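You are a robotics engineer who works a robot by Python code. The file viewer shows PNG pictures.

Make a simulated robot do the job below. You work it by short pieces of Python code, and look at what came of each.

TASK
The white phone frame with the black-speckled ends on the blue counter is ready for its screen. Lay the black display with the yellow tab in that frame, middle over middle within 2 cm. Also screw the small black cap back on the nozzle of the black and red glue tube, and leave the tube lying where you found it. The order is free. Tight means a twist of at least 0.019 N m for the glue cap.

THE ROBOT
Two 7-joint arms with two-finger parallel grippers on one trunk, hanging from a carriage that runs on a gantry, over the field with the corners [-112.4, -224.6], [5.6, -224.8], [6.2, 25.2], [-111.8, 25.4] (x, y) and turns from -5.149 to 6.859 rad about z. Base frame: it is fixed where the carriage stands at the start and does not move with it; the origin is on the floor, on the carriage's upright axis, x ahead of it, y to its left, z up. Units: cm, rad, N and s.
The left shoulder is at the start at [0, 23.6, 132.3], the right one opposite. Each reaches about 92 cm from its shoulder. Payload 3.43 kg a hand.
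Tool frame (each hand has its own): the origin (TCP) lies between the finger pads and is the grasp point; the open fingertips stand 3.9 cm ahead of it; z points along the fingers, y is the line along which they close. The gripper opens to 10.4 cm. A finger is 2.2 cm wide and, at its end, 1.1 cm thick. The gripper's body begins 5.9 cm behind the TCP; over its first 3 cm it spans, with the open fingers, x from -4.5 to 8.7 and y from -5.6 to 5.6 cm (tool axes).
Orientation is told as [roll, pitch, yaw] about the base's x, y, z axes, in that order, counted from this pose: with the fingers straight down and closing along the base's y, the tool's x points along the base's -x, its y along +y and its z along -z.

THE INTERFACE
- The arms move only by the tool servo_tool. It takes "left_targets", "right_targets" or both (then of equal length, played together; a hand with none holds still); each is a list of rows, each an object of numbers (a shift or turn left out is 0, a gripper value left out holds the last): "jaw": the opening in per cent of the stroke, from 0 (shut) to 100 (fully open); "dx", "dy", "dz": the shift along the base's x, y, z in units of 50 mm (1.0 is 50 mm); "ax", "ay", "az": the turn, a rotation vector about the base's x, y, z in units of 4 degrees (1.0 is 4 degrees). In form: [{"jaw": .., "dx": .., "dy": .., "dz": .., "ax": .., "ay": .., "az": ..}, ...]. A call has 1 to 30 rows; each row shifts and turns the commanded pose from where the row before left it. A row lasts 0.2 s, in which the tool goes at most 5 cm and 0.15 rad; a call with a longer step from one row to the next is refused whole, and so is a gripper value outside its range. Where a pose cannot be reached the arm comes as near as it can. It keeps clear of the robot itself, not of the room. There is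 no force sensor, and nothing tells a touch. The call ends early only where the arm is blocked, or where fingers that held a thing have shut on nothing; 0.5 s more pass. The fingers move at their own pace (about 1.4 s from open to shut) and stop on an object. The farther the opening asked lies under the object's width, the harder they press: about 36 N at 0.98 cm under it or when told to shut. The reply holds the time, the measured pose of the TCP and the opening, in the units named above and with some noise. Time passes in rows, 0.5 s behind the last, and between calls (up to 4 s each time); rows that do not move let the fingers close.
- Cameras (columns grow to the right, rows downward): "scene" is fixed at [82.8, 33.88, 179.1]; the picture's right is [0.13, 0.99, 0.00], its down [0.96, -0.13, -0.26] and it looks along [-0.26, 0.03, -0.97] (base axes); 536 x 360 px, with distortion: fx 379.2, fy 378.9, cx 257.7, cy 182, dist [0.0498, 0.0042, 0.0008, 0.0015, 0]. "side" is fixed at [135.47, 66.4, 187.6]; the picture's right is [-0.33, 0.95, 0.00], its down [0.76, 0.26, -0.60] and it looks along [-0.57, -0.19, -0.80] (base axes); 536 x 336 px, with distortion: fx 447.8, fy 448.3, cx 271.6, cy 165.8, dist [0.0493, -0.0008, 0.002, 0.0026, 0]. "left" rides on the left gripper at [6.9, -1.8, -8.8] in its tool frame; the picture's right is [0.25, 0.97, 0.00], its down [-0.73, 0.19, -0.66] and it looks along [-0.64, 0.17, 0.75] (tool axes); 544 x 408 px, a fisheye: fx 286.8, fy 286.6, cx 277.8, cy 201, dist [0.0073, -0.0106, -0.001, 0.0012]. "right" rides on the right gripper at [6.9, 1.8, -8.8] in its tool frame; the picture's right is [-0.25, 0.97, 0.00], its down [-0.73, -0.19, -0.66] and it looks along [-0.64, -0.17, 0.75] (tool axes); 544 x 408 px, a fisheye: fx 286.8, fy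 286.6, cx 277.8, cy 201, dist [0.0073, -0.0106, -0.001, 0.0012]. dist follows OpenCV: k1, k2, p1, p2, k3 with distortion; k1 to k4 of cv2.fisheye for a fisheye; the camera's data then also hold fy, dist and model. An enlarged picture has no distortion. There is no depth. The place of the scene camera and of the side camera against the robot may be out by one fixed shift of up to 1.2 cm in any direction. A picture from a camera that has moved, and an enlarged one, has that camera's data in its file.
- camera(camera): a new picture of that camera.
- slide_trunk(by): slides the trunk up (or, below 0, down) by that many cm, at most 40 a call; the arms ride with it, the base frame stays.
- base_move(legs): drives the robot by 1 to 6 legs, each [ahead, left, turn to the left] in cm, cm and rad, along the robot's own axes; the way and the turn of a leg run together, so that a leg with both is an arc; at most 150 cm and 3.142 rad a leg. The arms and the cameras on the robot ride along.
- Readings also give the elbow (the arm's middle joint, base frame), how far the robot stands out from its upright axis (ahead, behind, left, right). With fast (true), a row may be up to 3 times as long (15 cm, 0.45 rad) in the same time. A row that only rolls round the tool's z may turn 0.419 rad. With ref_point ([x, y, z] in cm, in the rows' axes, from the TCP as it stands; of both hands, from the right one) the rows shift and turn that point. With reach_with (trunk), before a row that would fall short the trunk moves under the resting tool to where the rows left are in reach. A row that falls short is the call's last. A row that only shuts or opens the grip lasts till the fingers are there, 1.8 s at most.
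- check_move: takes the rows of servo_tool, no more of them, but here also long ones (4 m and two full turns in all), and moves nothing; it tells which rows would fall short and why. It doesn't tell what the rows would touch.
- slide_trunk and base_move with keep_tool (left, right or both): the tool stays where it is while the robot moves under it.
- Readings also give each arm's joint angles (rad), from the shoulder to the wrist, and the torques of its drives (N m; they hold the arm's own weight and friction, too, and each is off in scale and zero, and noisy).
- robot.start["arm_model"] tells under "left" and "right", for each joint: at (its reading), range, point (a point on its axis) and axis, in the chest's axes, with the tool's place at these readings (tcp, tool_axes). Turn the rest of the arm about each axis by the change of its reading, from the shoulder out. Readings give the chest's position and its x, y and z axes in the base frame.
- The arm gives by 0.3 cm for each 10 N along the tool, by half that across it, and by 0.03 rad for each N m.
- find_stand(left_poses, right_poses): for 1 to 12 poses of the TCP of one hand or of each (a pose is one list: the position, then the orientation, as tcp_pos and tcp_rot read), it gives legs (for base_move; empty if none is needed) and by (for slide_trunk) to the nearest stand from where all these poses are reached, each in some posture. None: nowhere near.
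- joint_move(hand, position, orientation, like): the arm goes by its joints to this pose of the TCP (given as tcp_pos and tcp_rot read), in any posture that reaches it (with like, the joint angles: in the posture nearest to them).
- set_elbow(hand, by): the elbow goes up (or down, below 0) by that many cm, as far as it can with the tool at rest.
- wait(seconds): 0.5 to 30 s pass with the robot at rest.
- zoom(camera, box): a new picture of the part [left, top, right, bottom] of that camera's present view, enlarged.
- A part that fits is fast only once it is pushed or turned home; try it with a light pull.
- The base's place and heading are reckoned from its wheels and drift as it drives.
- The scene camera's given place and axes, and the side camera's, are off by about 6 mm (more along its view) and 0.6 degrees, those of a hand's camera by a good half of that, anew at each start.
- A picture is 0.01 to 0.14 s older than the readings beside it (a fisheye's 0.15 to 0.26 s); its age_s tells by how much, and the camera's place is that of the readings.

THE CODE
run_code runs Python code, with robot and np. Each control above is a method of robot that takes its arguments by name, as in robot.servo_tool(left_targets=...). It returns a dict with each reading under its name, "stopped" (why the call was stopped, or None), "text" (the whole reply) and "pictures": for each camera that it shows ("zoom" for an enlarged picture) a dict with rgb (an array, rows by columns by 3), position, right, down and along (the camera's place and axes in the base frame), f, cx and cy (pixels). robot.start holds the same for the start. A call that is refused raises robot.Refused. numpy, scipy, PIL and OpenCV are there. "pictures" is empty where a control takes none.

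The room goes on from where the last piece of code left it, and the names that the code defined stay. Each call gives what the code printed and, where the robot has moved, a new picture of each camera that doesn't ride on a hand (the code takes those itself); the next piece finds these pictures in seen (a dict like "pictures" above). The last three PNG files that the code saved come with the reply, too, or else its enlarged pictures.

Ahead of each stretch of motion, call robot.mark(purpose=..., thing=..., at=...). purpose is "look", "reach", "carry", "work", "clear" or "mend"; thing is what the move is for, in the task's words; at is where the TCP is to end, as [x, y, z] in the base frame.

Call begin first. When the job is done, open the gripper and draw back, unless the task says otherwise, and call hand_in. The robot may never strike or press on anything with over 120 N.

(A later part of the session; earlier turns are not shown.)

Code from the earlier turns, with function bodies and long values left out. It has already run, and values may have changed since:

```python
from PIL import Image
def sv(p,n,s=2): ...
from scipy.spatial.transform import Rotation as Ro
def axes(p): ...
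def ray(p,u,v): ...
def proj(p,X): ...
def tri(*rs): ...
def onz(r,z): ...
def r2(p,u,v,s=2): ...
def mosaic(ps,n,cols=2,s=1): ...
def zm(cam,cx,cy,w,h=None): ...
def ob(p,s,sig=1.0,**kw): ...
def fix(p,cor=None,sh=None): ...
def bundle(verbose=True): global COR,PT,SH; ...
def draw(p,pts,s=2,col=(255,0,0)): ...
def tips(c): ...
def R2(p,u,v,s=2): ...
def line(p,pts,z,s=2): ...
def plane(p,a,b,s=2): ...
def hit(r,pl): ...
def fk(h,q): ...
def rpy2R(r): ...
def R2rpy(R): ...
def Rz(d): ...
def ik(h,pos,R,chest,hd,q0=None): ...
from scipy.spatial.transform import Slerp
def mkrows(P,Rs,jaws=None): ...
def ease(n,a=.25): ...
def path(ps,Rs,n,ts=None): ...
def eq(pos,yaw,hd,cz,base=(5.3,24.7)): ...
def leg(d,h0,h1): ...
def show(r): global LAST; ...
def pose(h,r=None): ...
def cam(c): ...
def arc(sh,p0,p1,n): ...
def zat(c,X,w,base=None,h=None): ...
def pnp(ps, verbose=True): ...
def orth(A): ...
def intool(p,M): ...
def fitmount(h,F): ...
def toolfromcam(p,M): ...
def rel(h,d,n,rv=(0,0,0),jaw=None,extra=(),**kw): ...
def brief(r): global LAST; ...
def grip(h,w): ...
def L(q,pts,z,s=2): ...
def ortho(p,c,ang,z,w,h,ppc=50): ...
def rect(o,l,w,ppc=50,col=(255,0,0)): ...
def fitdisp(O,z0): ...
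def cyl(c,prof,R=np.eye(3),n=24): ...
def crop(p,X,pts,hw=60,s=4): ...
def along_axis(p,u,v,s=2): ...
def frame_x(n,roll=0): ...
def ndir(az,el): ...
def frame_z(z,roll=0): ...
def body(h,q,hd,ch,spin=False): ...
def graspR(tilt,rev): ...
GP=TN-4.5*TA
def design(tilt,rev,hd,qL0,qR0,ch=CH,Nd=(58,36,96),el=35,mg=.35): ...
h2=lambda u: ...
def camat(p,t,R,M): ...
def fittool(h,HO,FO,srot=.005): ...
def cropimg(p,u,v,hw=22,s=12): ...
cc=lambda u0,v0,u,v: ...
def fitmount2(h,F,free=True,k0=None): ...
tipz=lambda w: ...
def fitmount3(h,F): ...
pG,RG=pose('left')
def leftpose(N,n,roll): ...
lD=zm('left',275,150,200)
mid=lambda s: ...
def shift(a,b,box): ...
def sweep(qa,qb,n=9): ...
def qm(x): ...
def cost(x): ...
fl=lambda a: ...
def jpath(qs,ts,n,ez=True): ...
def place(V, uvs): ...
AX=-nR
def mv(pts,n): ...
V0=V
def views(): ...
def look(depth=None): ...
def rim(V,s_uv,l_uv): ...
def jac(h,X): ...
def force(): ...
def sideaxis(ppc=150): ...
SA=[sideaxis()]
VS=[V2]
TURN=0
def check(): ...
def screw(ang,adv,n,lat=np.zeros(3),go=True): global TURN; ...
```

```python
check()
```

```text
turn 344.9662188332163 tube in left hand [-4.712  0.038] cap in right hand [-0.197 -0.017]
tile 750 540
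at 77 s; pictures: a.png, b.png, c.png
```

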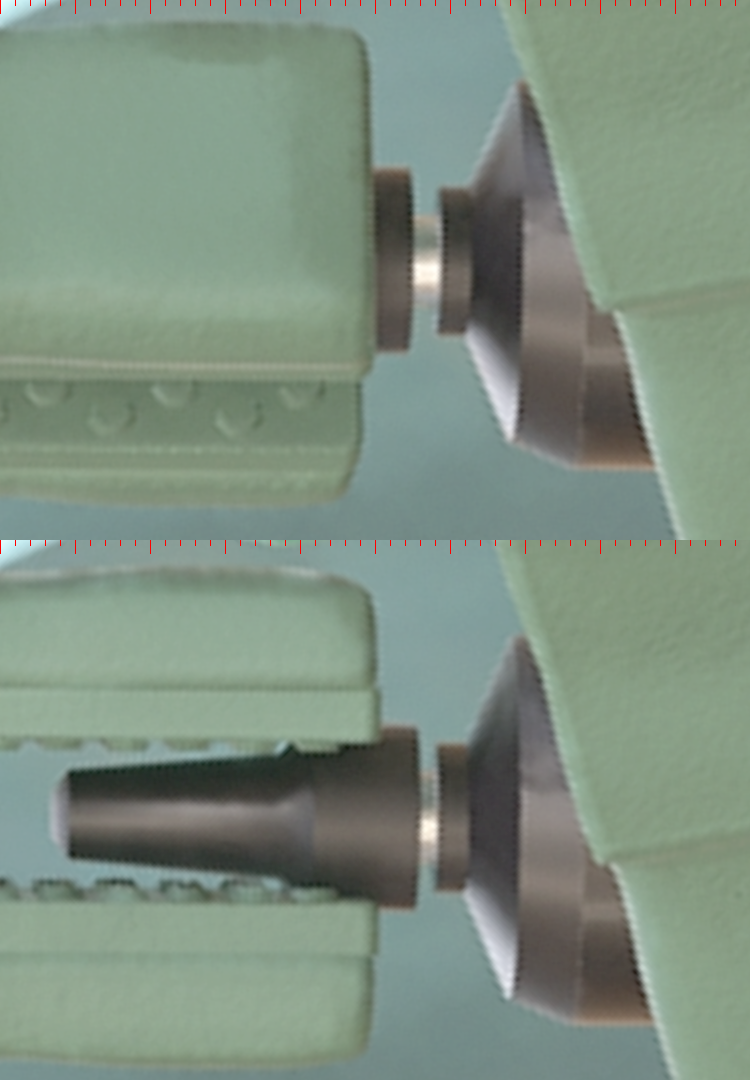

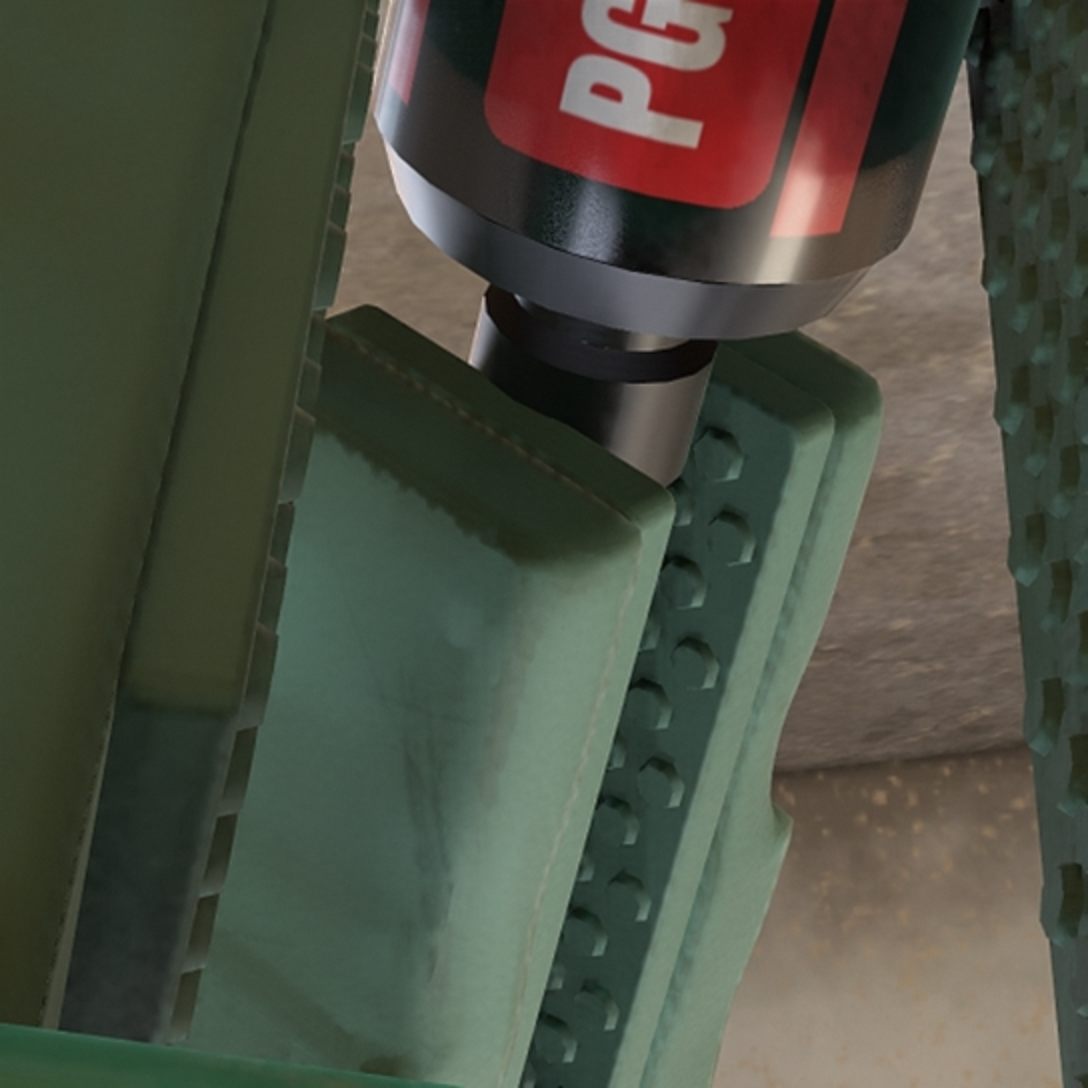

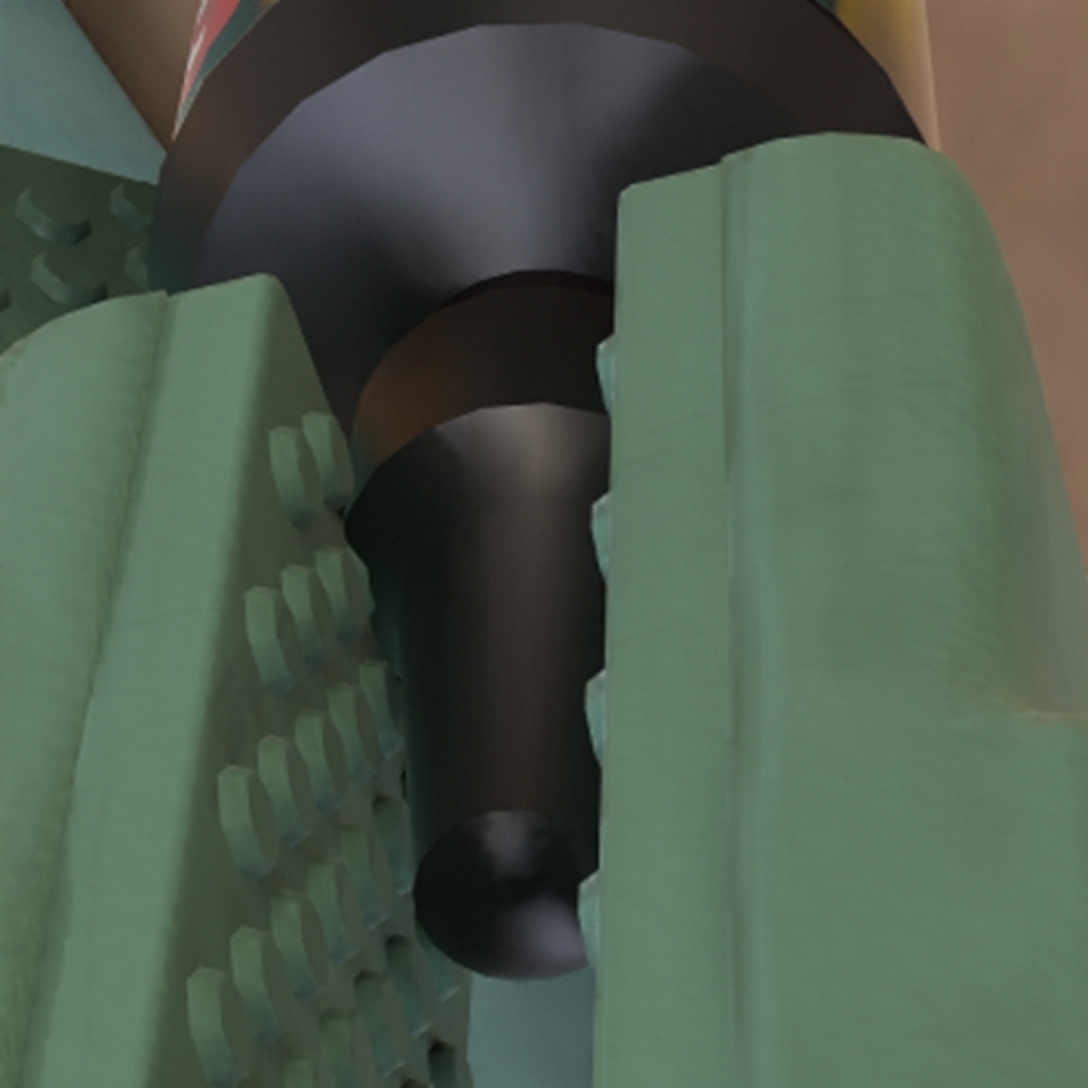

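```python
z=pose('right')[1][:,2]; print(z)
rows=[dict(zip(('ax','ay','az'),map(float,z*np.degrees(-5.3*f)/4))) for f in np.diff(ease(17,.2))]
ck=robot.check_move(right_targets=rows)['text']; print(ck)
if ck.startswith('every'):
    r=grip('right',2.0)
    if r['right_grip_width']>1.7:
        r=robot.servo_tool(right_targets=rows); brief(r); force()
```

```text
[ 0.217  0.818 -0.532]
every row is in reach
t 78.0 stopped None chest [5.54, 24.45, 121.58]
left [57.96, 38.58, 94.31] [0.237, -0.296, -1.769] w 3.08 q [0.422, -0.6, 1.332, 1.363, 2.567, 2.412, 0.641] tq [-0.18, 9.56, 15.57, 8.38, 0.51, 0.06, 0.13] el [19.67, 46.07, 98.64]
right [57.36, 33.66, 95.16] [-0.736, 0.77, -2.746] w 2.01 q [-0.656, 0.291, 1.272, 0.023, 1.342, -1.388, 2.859] tq [0.59, 18.3, 15.98, 13.44, 0.68, 0.81, 0.0] el [15.97, 7.8, 109.57]
t 81.9 stopped None chest [5.51, 24.52, 121.27]
left [57.97, 38.58, 94.31] [0.239, -0.294, -1.769] w 3.08 q [0.422, -0.62, 1.368, 1.34, 2.573, 2.403, 0.646] tq [-0.35, 9.02, 15.82, 9.11, 0.53, 0.03, 0.13] el [19.69, 45.97, 98.93]
right [57.46, 33.8, 95.34] [-1.009, -0.017, 2.877] w 2.01 q [-0.658, 0.401, 0.522, 0.935, 1.356, -1.604, -2.136] tq [0.98, 19.08, 14.54, 12.48, 0.8, 0.9, -0.01] el [16.47, 7.91, 99.79]
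force on tube [-0.775  0.244 -0.372] axial 0.2
at 82 s; pictures: scene, side
```

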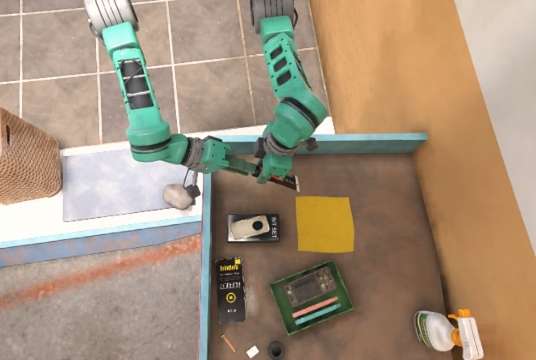

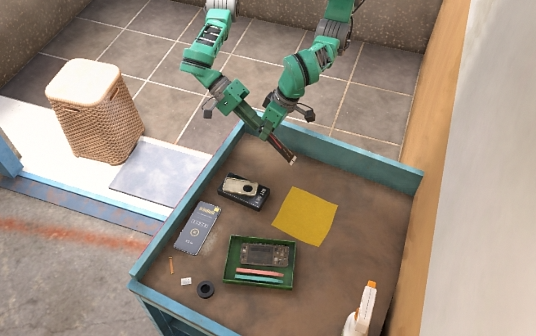

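```python
check()
```

```text
turn 344.9662188332163 tube in left hand [-5.085  0.052] cap in right hand [ 0.854 13.079]
tile 750 540
at 82 s; pictures: a.png, b.png, c.png
```

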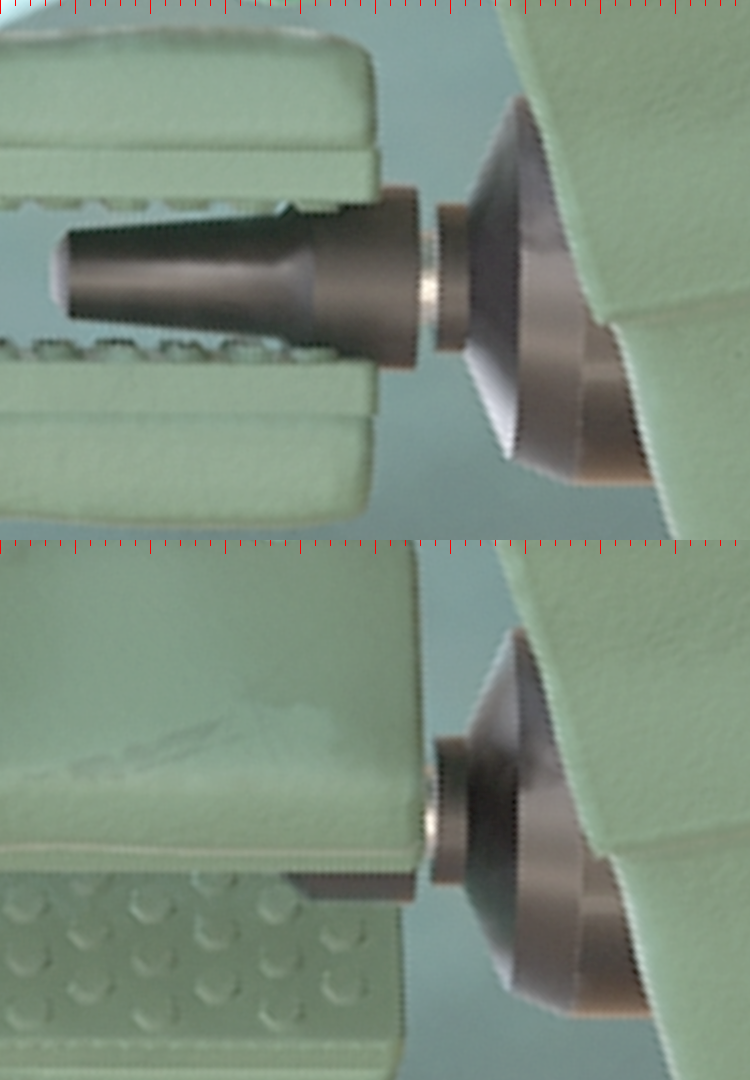

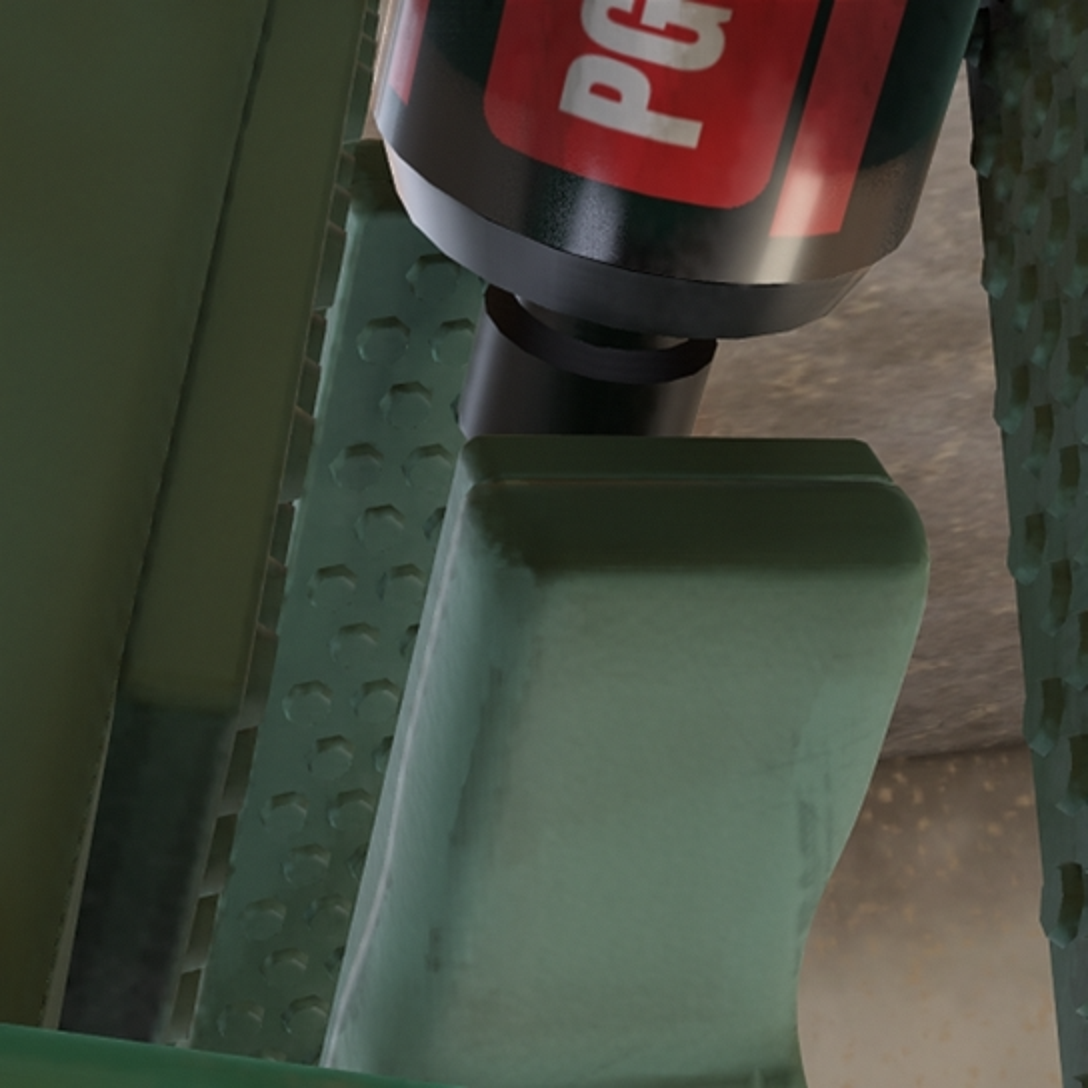

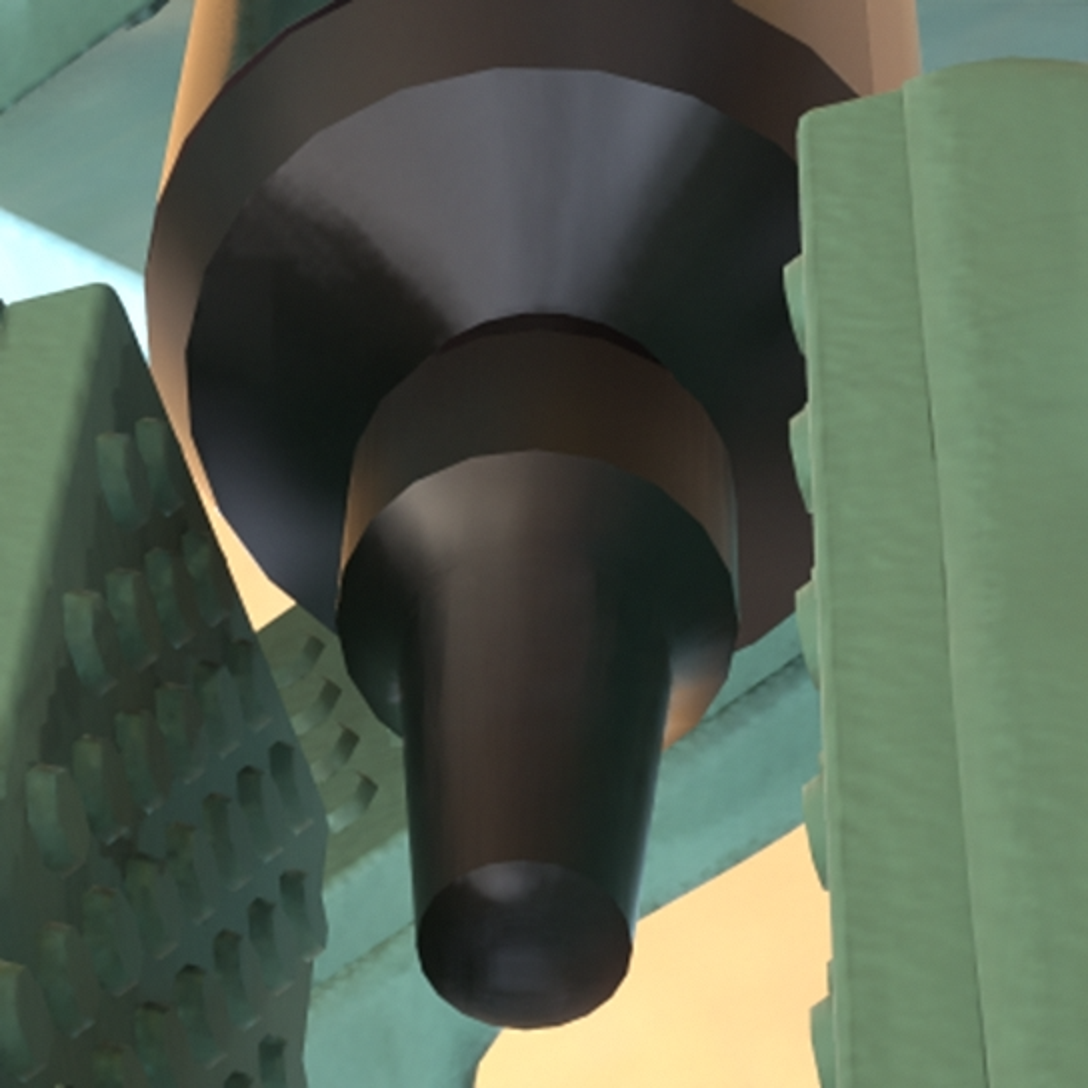

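```python
RR=pose('right')[1]; d=RR@[-.11,-.02,0]
r=robot.servo_tool(right_targets=[dict(dx=d[0]/5,dy=d[1]/5,dz=d[2]/5),dict(jaw=.62/10.4*100)]); brief(r); force()
RC=[zm('right',266,150,40)]
r=screw(3.2,.1,28)
```

```text
t 82.7 stopped None chest [5.52, 24.52, 121.27]
left [57.97, 38.57, 94.31] [0.239, -0.296, -1.769] w 3.08 q [0.422, -0.62, 1.368, 1.34, 2.573, 2.403, 0.646] tq [-0.17, 9.28, 15.47, 8.67, 0.49, 0.02, 0.11] el [19.69, 45.97, 98.93]
right [57.23, 33.75, 95.29] [-1.009, -0.017, 2.877] w 1.03 q [-0.658, 0.396, 0.524, 0.939, 1.356, -1.606, -2.135] tq [0.63, 19.22, 15.32, 12.7, 0.69, 0.94, -0.11] el [16.63, 7.88, 99.59]
force on tube [-0.728  0.183  0.074] axial -0.0
every row is in reach
t 88.7 stopped None chest [5.51, 24.51, 121.27]
left [57.94, 38.53, 94.33] [0.237, -0.295, -1.764] w 3.08 q [0.422, -0.62, 1.368, 1.34, 2.571, 2.405, 0.649] tq [-0.3, 9.04, 15.53, 9.24, 0.24, -0.41, 0.14] el [19.69, 45.97, 98.93]
right [57.36, 33.79, 95.33] [1.006, 0.071, -0.294] w 1.03 q [-0.658, 0.281, 0.942, 0.524, 1.347, -1.518, 0.948] tq [0.12, 17.84, 16.45, 13.52, 0.96, 0.43, 0.06] el [16.09, 7.8, 103.87]
force on tube [-3.136 -0.068  0.765] axial -1.1
at 89 s; pictures: scene, side, 228_zoom.png
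```

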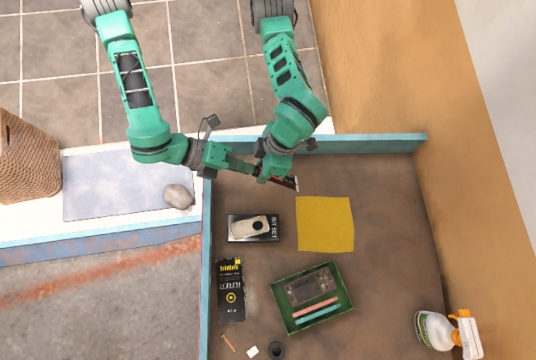

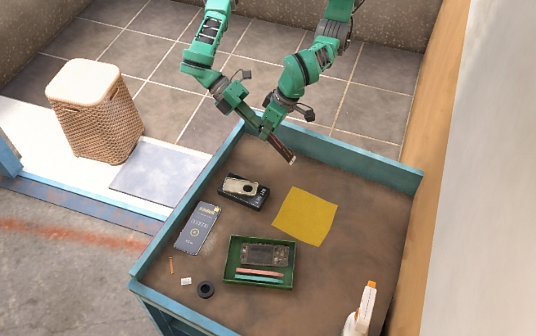

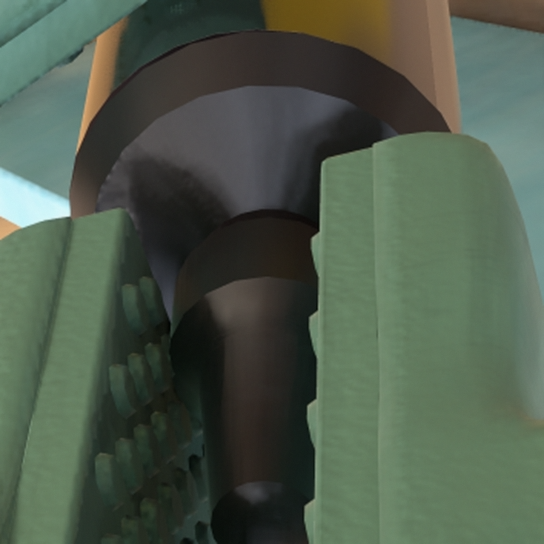

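```python
def gam(p,g=.55): return {'rgb':(255*(p['rgb']/255.)**g).astype(np.uint8)}
def check():
    V=views(); VS.append(V); SA.append(sideaxis()); RC.append(zm('right',266,150,40))
    print('turn',np.degrees(TURN),'tube in left hand',shift(V0[2],V[2],(260,0,400,100)),'cap in right hand',shift(V0[3],V[3],(205,380,275,500)))
    mosaic(SA[-2:],'a.png',cols=1); sv(V[2],'b.png'); mosaic([gam(p) for p in RC[-4:]],'c.png')
check()
```

```text
turn 528.3127132750798 tube in left hand [-5.981 -0.525] cap in right hand [-0.844  0.047]
tile 750 540
tile 544 544
at 89 s; pictures: a.png, b.png, c.png
```

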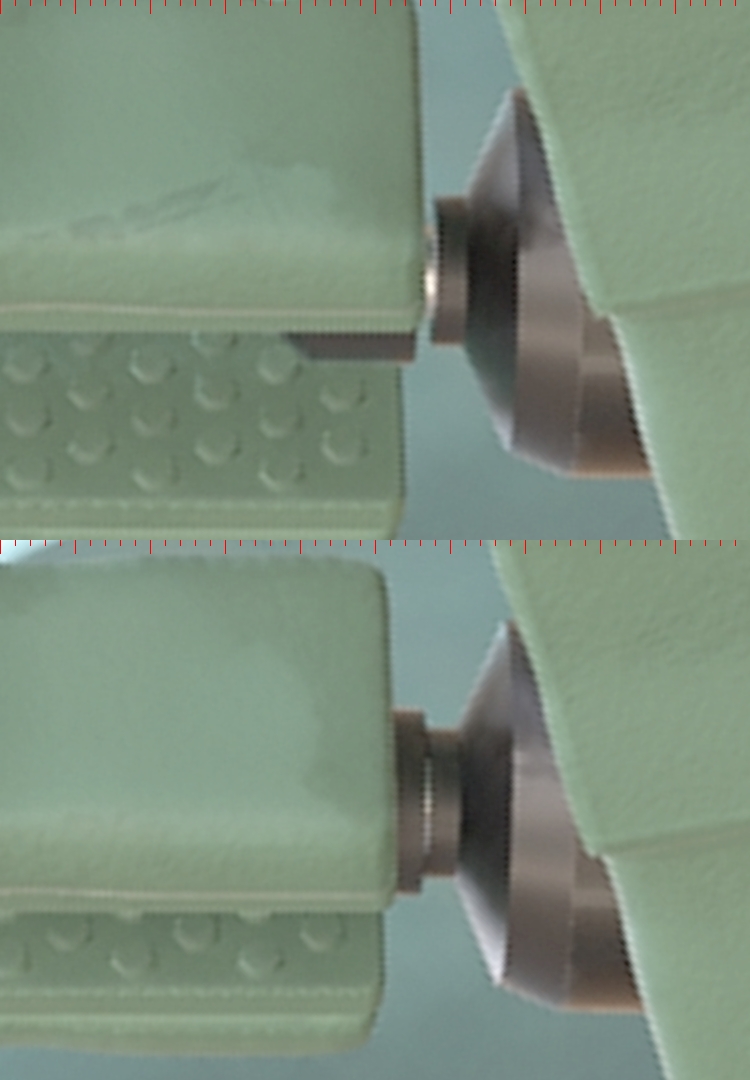

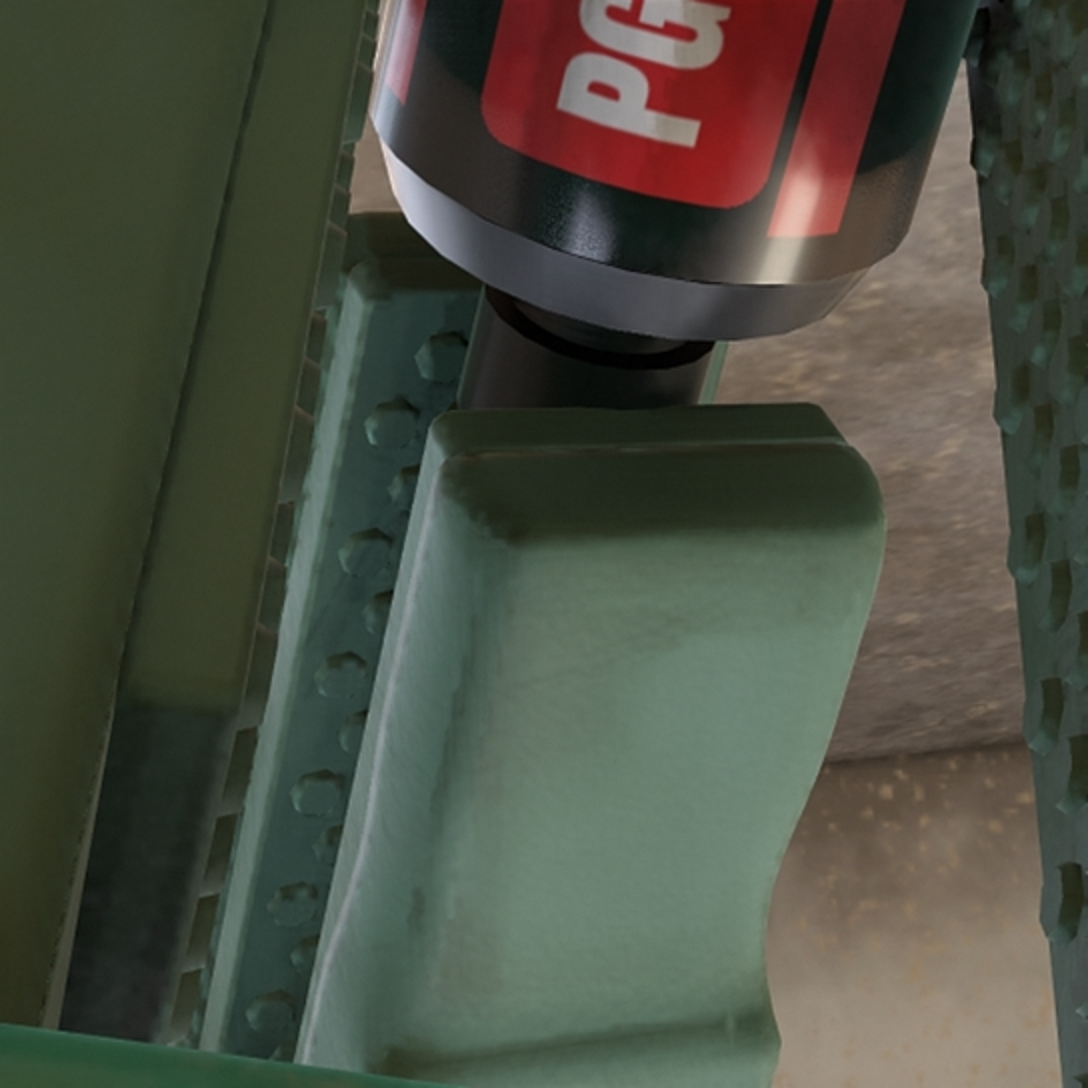

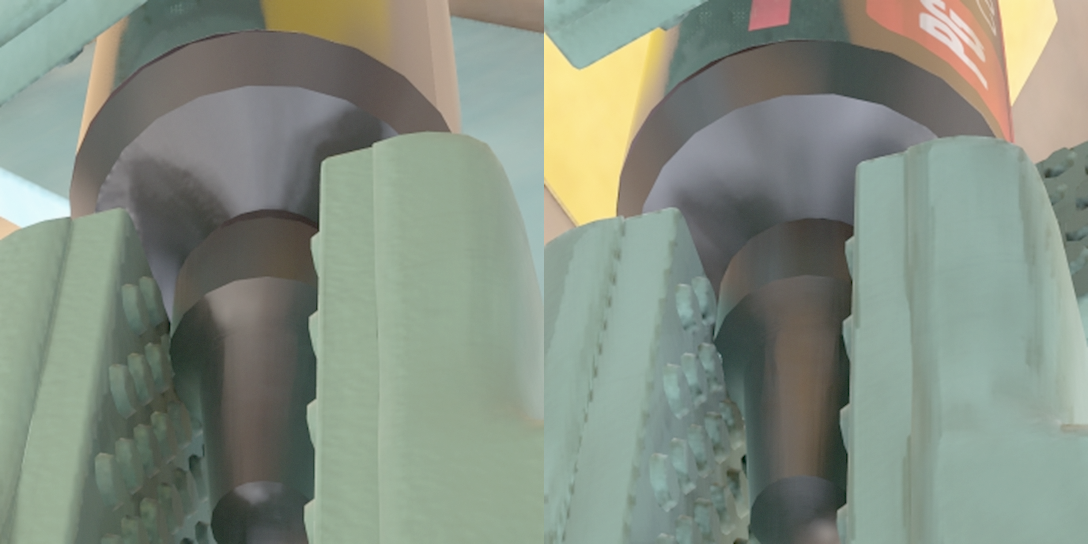

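```python
def avg(c,u,v,w,k=6):
    ps=[zm(c,u,v,w) for _ in range(k)]; return dict(ps[0],rgb=np.mean([p['rgb'] for p in ps],0))
FA_=[]
def facets():
    a=avg('right',266,150,40); b=avg('left',262,222,40); FA_.append((TURN,a,b))
def showfac(n=4):
    T=[]
    for t,a,b in FA_[-n:]:
        for p,box in((a,(160,200,330,350)),(b,(190,210,390,360))):
            c=p['rgb'][box[1]:box[3],box[0]:box[2]]; c=np.clip(c/110.,0,1)**.7*255
            T.append({'rgb':np.array(Image.fromarray(c.astype(np.uint8)).resize((c.shape[1]*3,c.shape[0]*3),Image.BICUBIC))})
    mosaic(T,'c.png')
facets()
r=screw(.7,.04,7,lat=np.array([.04,0,0]))
```

```text
every row is in reach
t 90.4 stopped None chest [5.51, 24.51, 121.27]
left [57.97, 38.53, 94.28] [0.235, -0.295, -1.762] w 3.08 q [0.421, -0.618, 1.367, 1.339, 2.569, 2.405, 0.651] tq [-0.37, 9.58, 15.98, 9.39, 0.71, 0.06, 0.17] el [19.72, 45.87, 98.93]
right [57.33, 33.78, 95.36] [0.845, 0.639, -0.738] w 1.16 q [-0.658, 0.265, 1.049, 0.398, 1.344, -1.489, 1.604] tq [0.29, 17.69, 15.59, 12.24, 0.79, 0.85, 0.08] el [16.01, 7.81, 105.14]
force on tube [-1.525  1.06  -0.828] axial 1.0
at 90 s; pictures: scene, side, 247_zoom.png, 248_zoom.png, 249_zoom.png
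```

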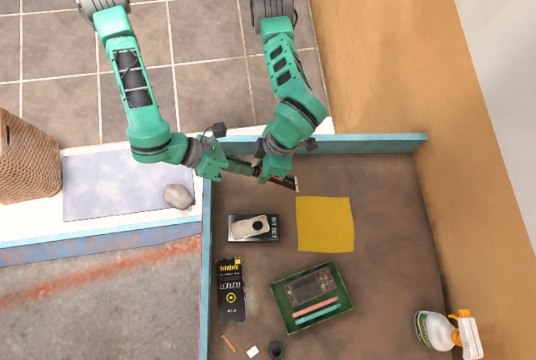

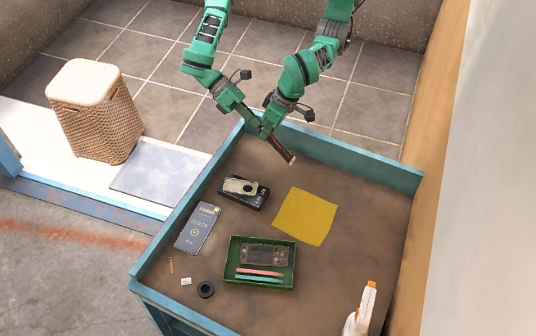

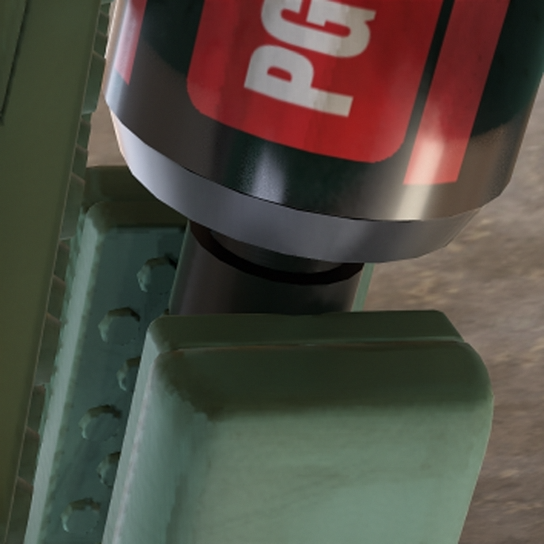

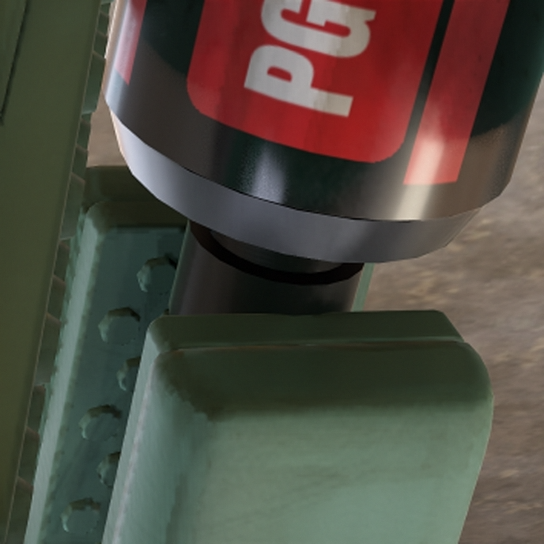

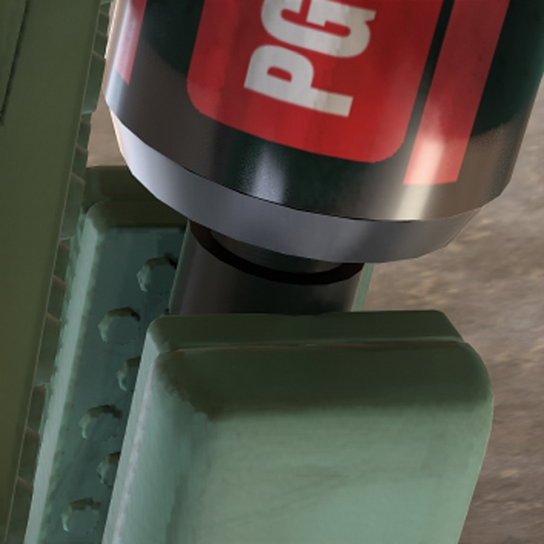

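```python
check(); facets(); showfac()
```

```text
turn 568.4197589342374 tube in left hand [-5.516 -1.276] cap in right hand [ 0.741 -0.94 ]
tile 750 540
tile 544 544
tile 600 450
at 90 s; pictures: a.png, b.png, c.png
```

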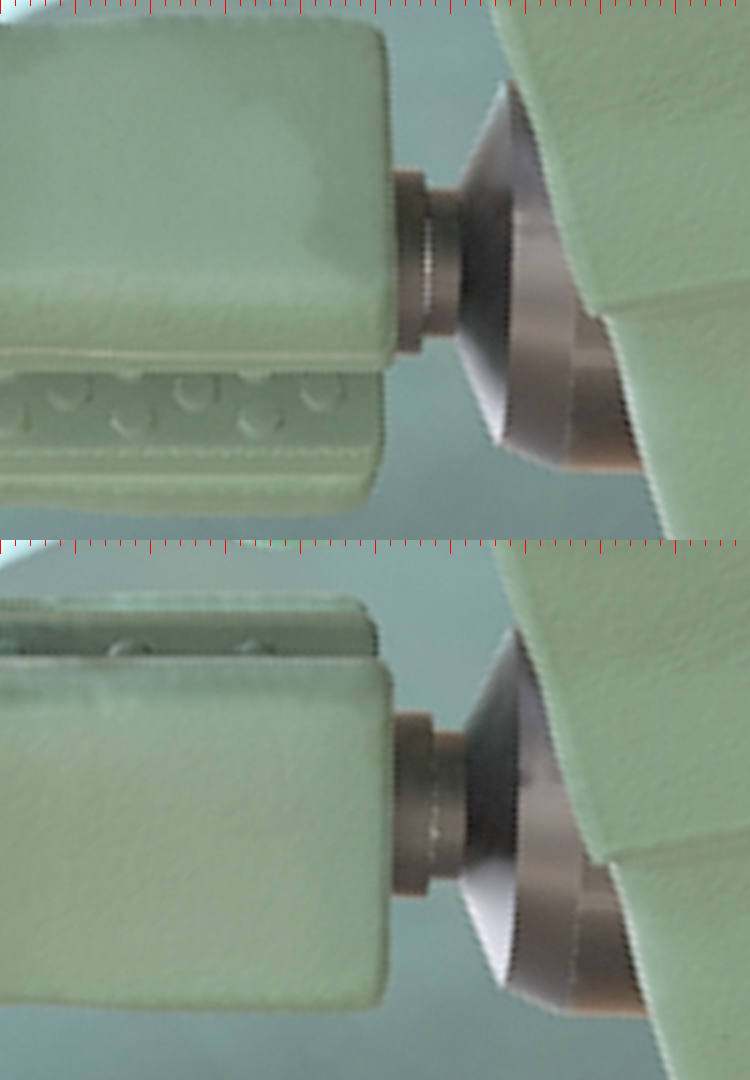

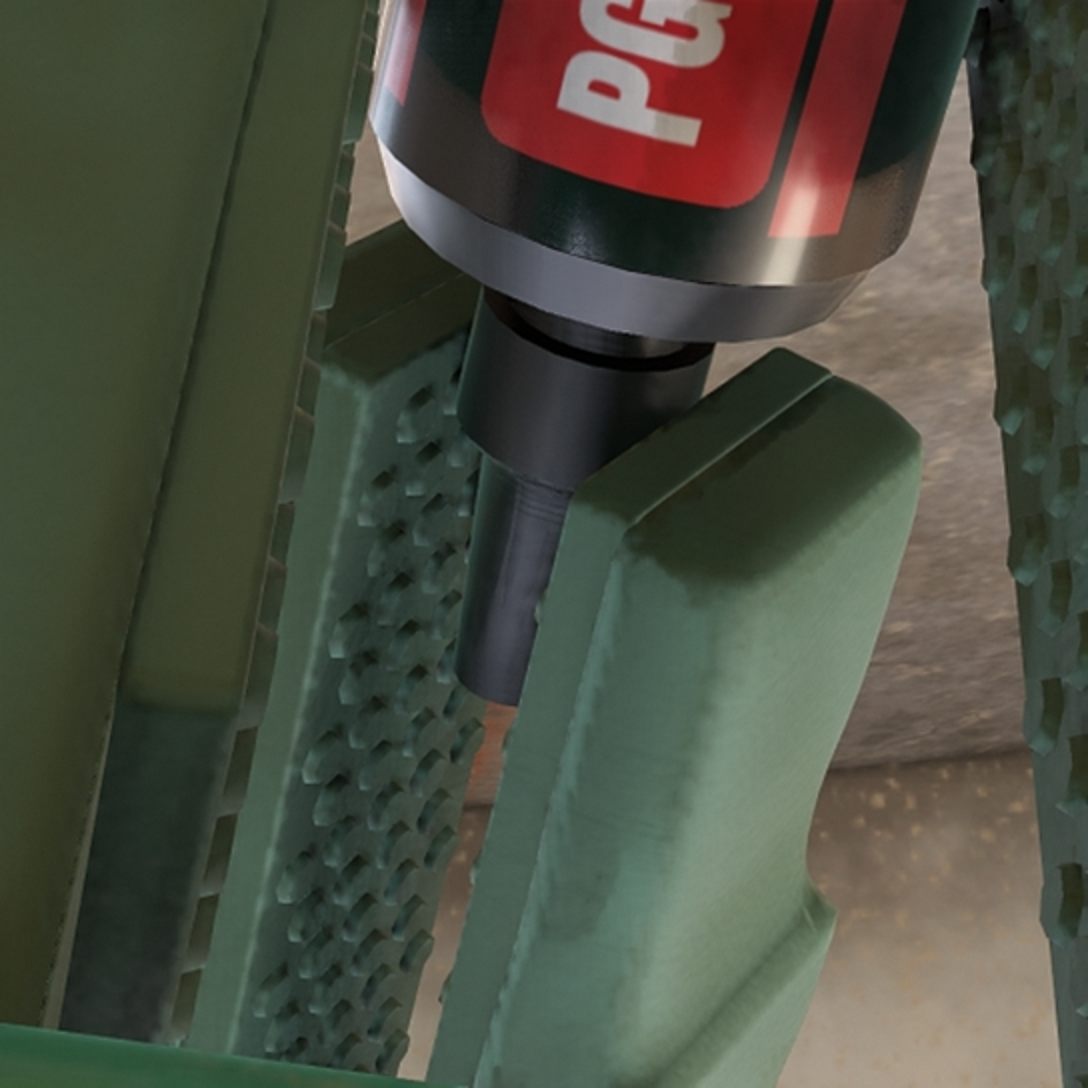

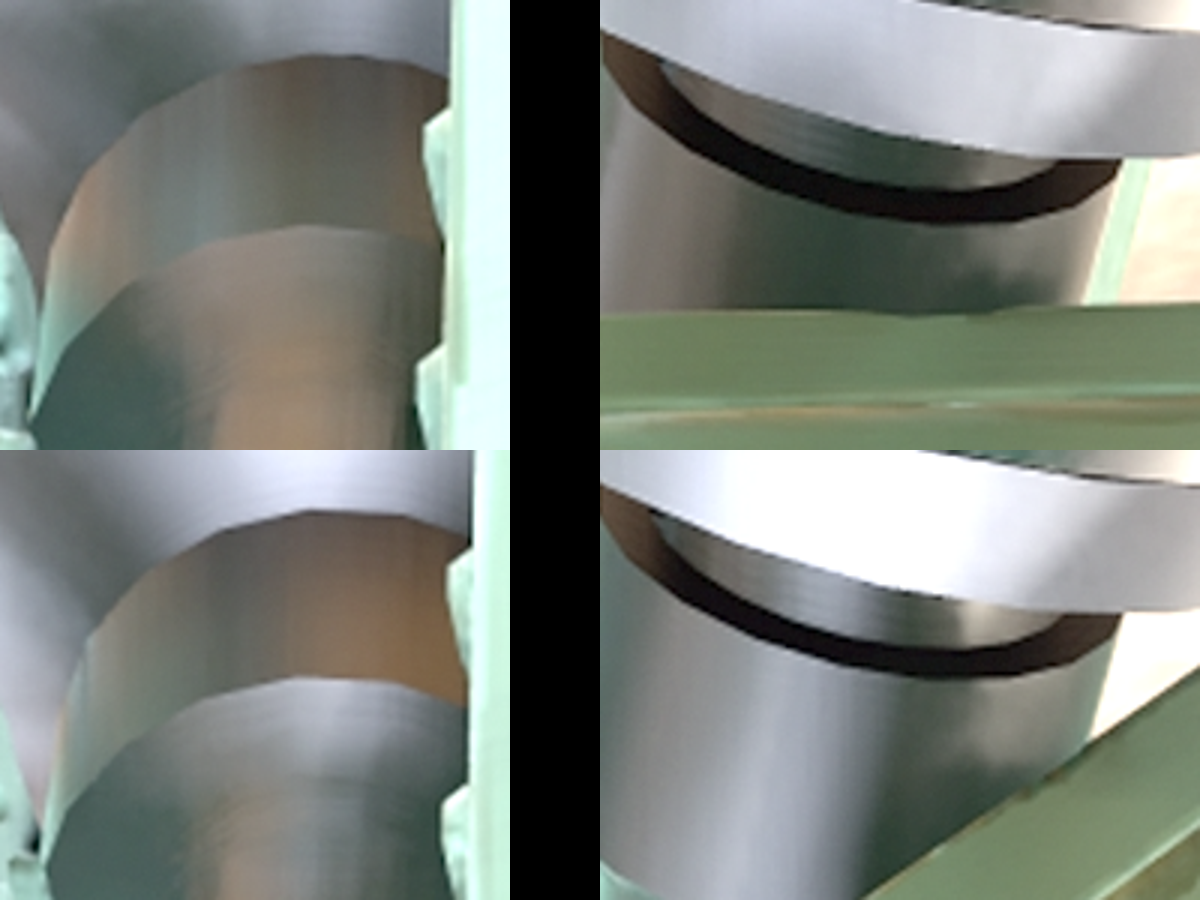

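```python
p0,R0=pose('right')
robot.mark(purpose='clear',thing='small black cap',at=fl(p0-15*AX))
P,Rs=path([p0,p0-15*AX],[R0,R0],7)
rows=[dict(jaw=3.0/10.4*100)]+mkrows(P,Rs,[None]*4+[10.4]*4)
ck=robot.check_move(right_targets=rows)['text']; print(ck)
if ck.startswith('every'):
    r=robot.servo_tool(right_targets=rows); brief(r)
```

```text
every row is in reach
t 93.6 stopped None chest [5.5, 24.52, 121.27]
left [57.97, 38.54, 94.31] [0.237, -0.293, -1.761] w 3.08 q [0.421, -0.618, 1.367, 1.342, 2.573, 2.403, 0.654] tq [-0.23, 8.79, 15.34, 9.04, 0.57, 0.06, 0.13] el [19.49, 45.83, 98.78]
right [54.26, 21.59, 103.46] [0.85, 0.638, -0.737] w 10.39 q [-0.449, 0.044, 1.328, 0.541, 1.548, -1.862, 1.803] tq [0.57, 15.97, 15.55, 12.36, 0.72, 1.08, -0.01] el [13.32, 3.0, 105.61]
at 94 s; pictures: scene, side
```

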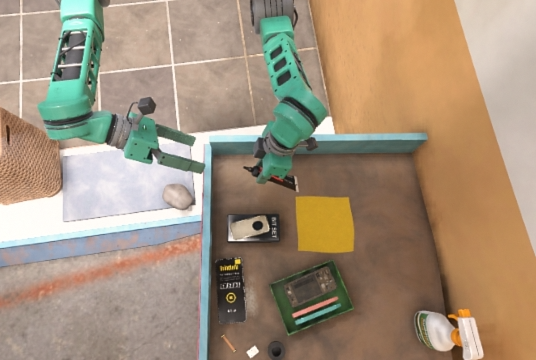

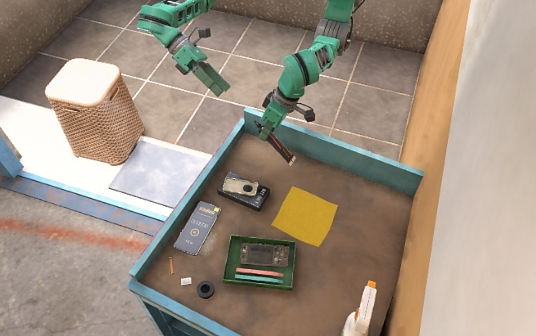

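```python
SA.append(sideaxis()); mosaic(SA[-2:],'a.png',cols=1)
lG=zm('left',275,150,200); print(shift(lD,lG,(240,0,440,170)),shift(lD,lG,(200,330,330,460))); sv(zm('left',258,240,110),'b.png')
```

```text
tile 750 540
[5.476 0.407] [-2.05  -0.407]
at 94 s; pictures: a.png, b.png
```

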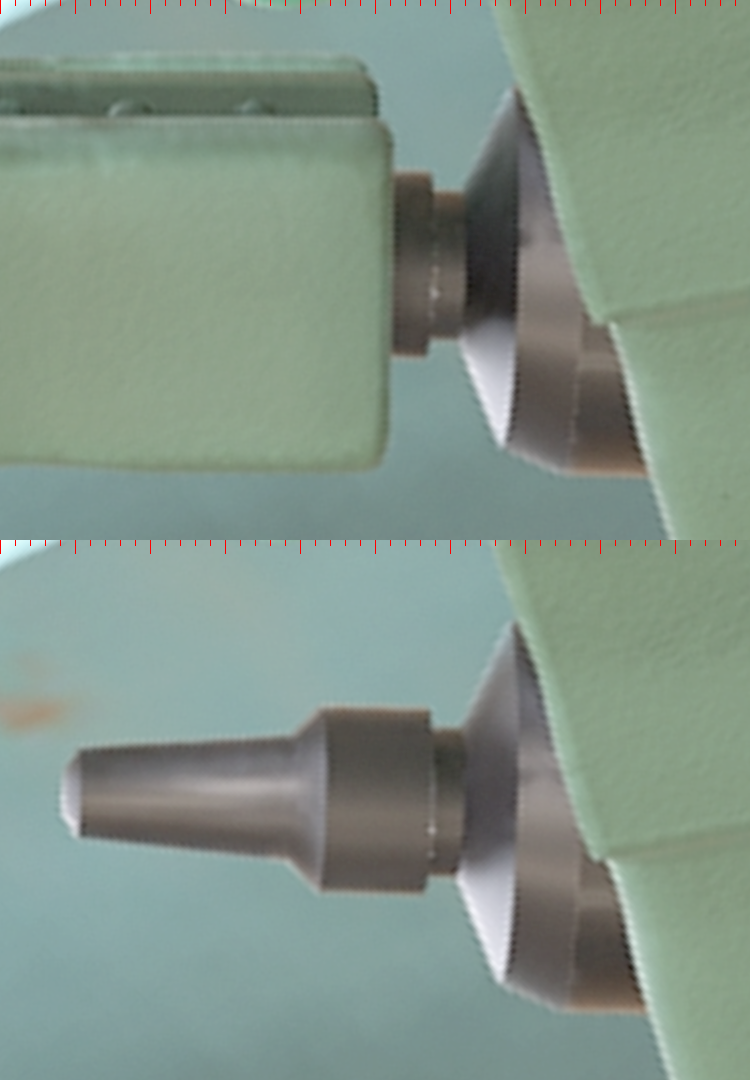

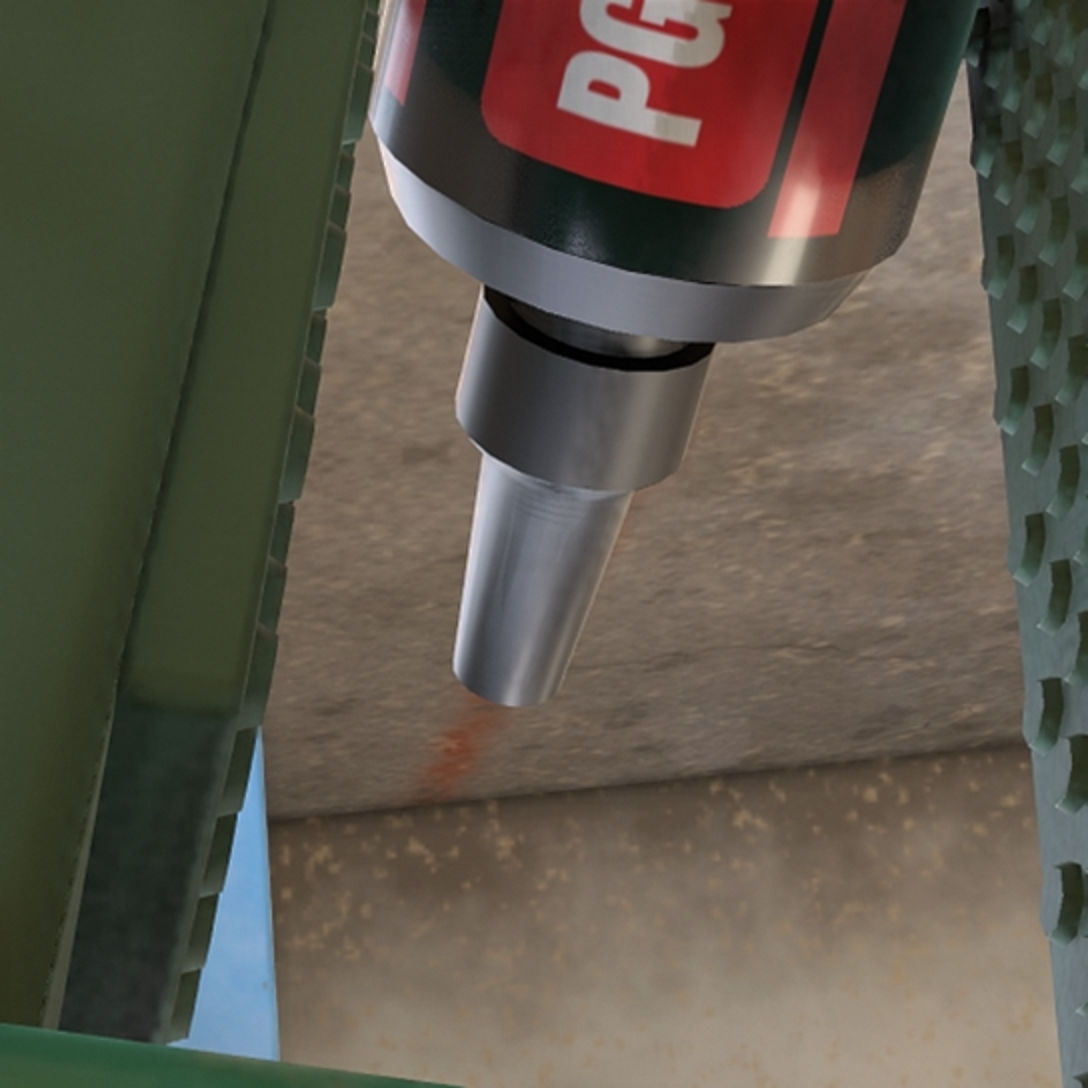

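```python
p0,R0=pose('left'); pE=pG+[0,.15,0]; RE=Rz(1.2)@RG
mid=lambda s:Slerp([0,1],Ro.from_matrix([R0,RE]))(s).as_matrix()
P,Rs=path([p0,(65,48,94),(74,60,89.5),pE+[-.3,0,3.5],pE],[R0,mid(.35),mid(.78),RE,RE],22,ts=[0,3.6,8,10.8,13.4])
rows=mkrows(P,Rs); ck=robot.check_move(left_targets=rows)['text']; print(ck)
if ck.startswith('every'):
    robot.mark(purpose='carry',thing='black and red glue tube',at=fl(pE))
    r=robot.servo_tool(left_targets=rows); brief(r); print(pE)
    sv(zat('side',GP+[4,0,0],90),'a.png'); sv(zm('left',275,150,200),'b.png')
```

```text
every row is in reach
t 98.3 stopped None chest [5.49, 24.43, 121.23]
left [78.43, 66.95, 78.94] [-0.006, 0.174, 3.058] w 3.08 q [0.773, 0.599, 0.635, 0.271, 2.731, 1.607, -0.913] tq [0.25, 21.89, 16.98, 9.16, 0.27, -0.13, 0.09] el [39.52, 54.24, 106.1]
right [54.3, 21.61, 103.5] [0.849, 0.637, -0.737] w 10.39 q [-0.449, 0.054, 1.288, 0.586, 1.553, -1.874, 1.822] tq [0.78, 16.3, 15.51, 12.61, 0.74, 1.02, -0.06] el [13.17, 2.94, 105.18]
[78.28 66.81 78.72]
at 98 s; pictures: scene, side, a.png, b.png
```

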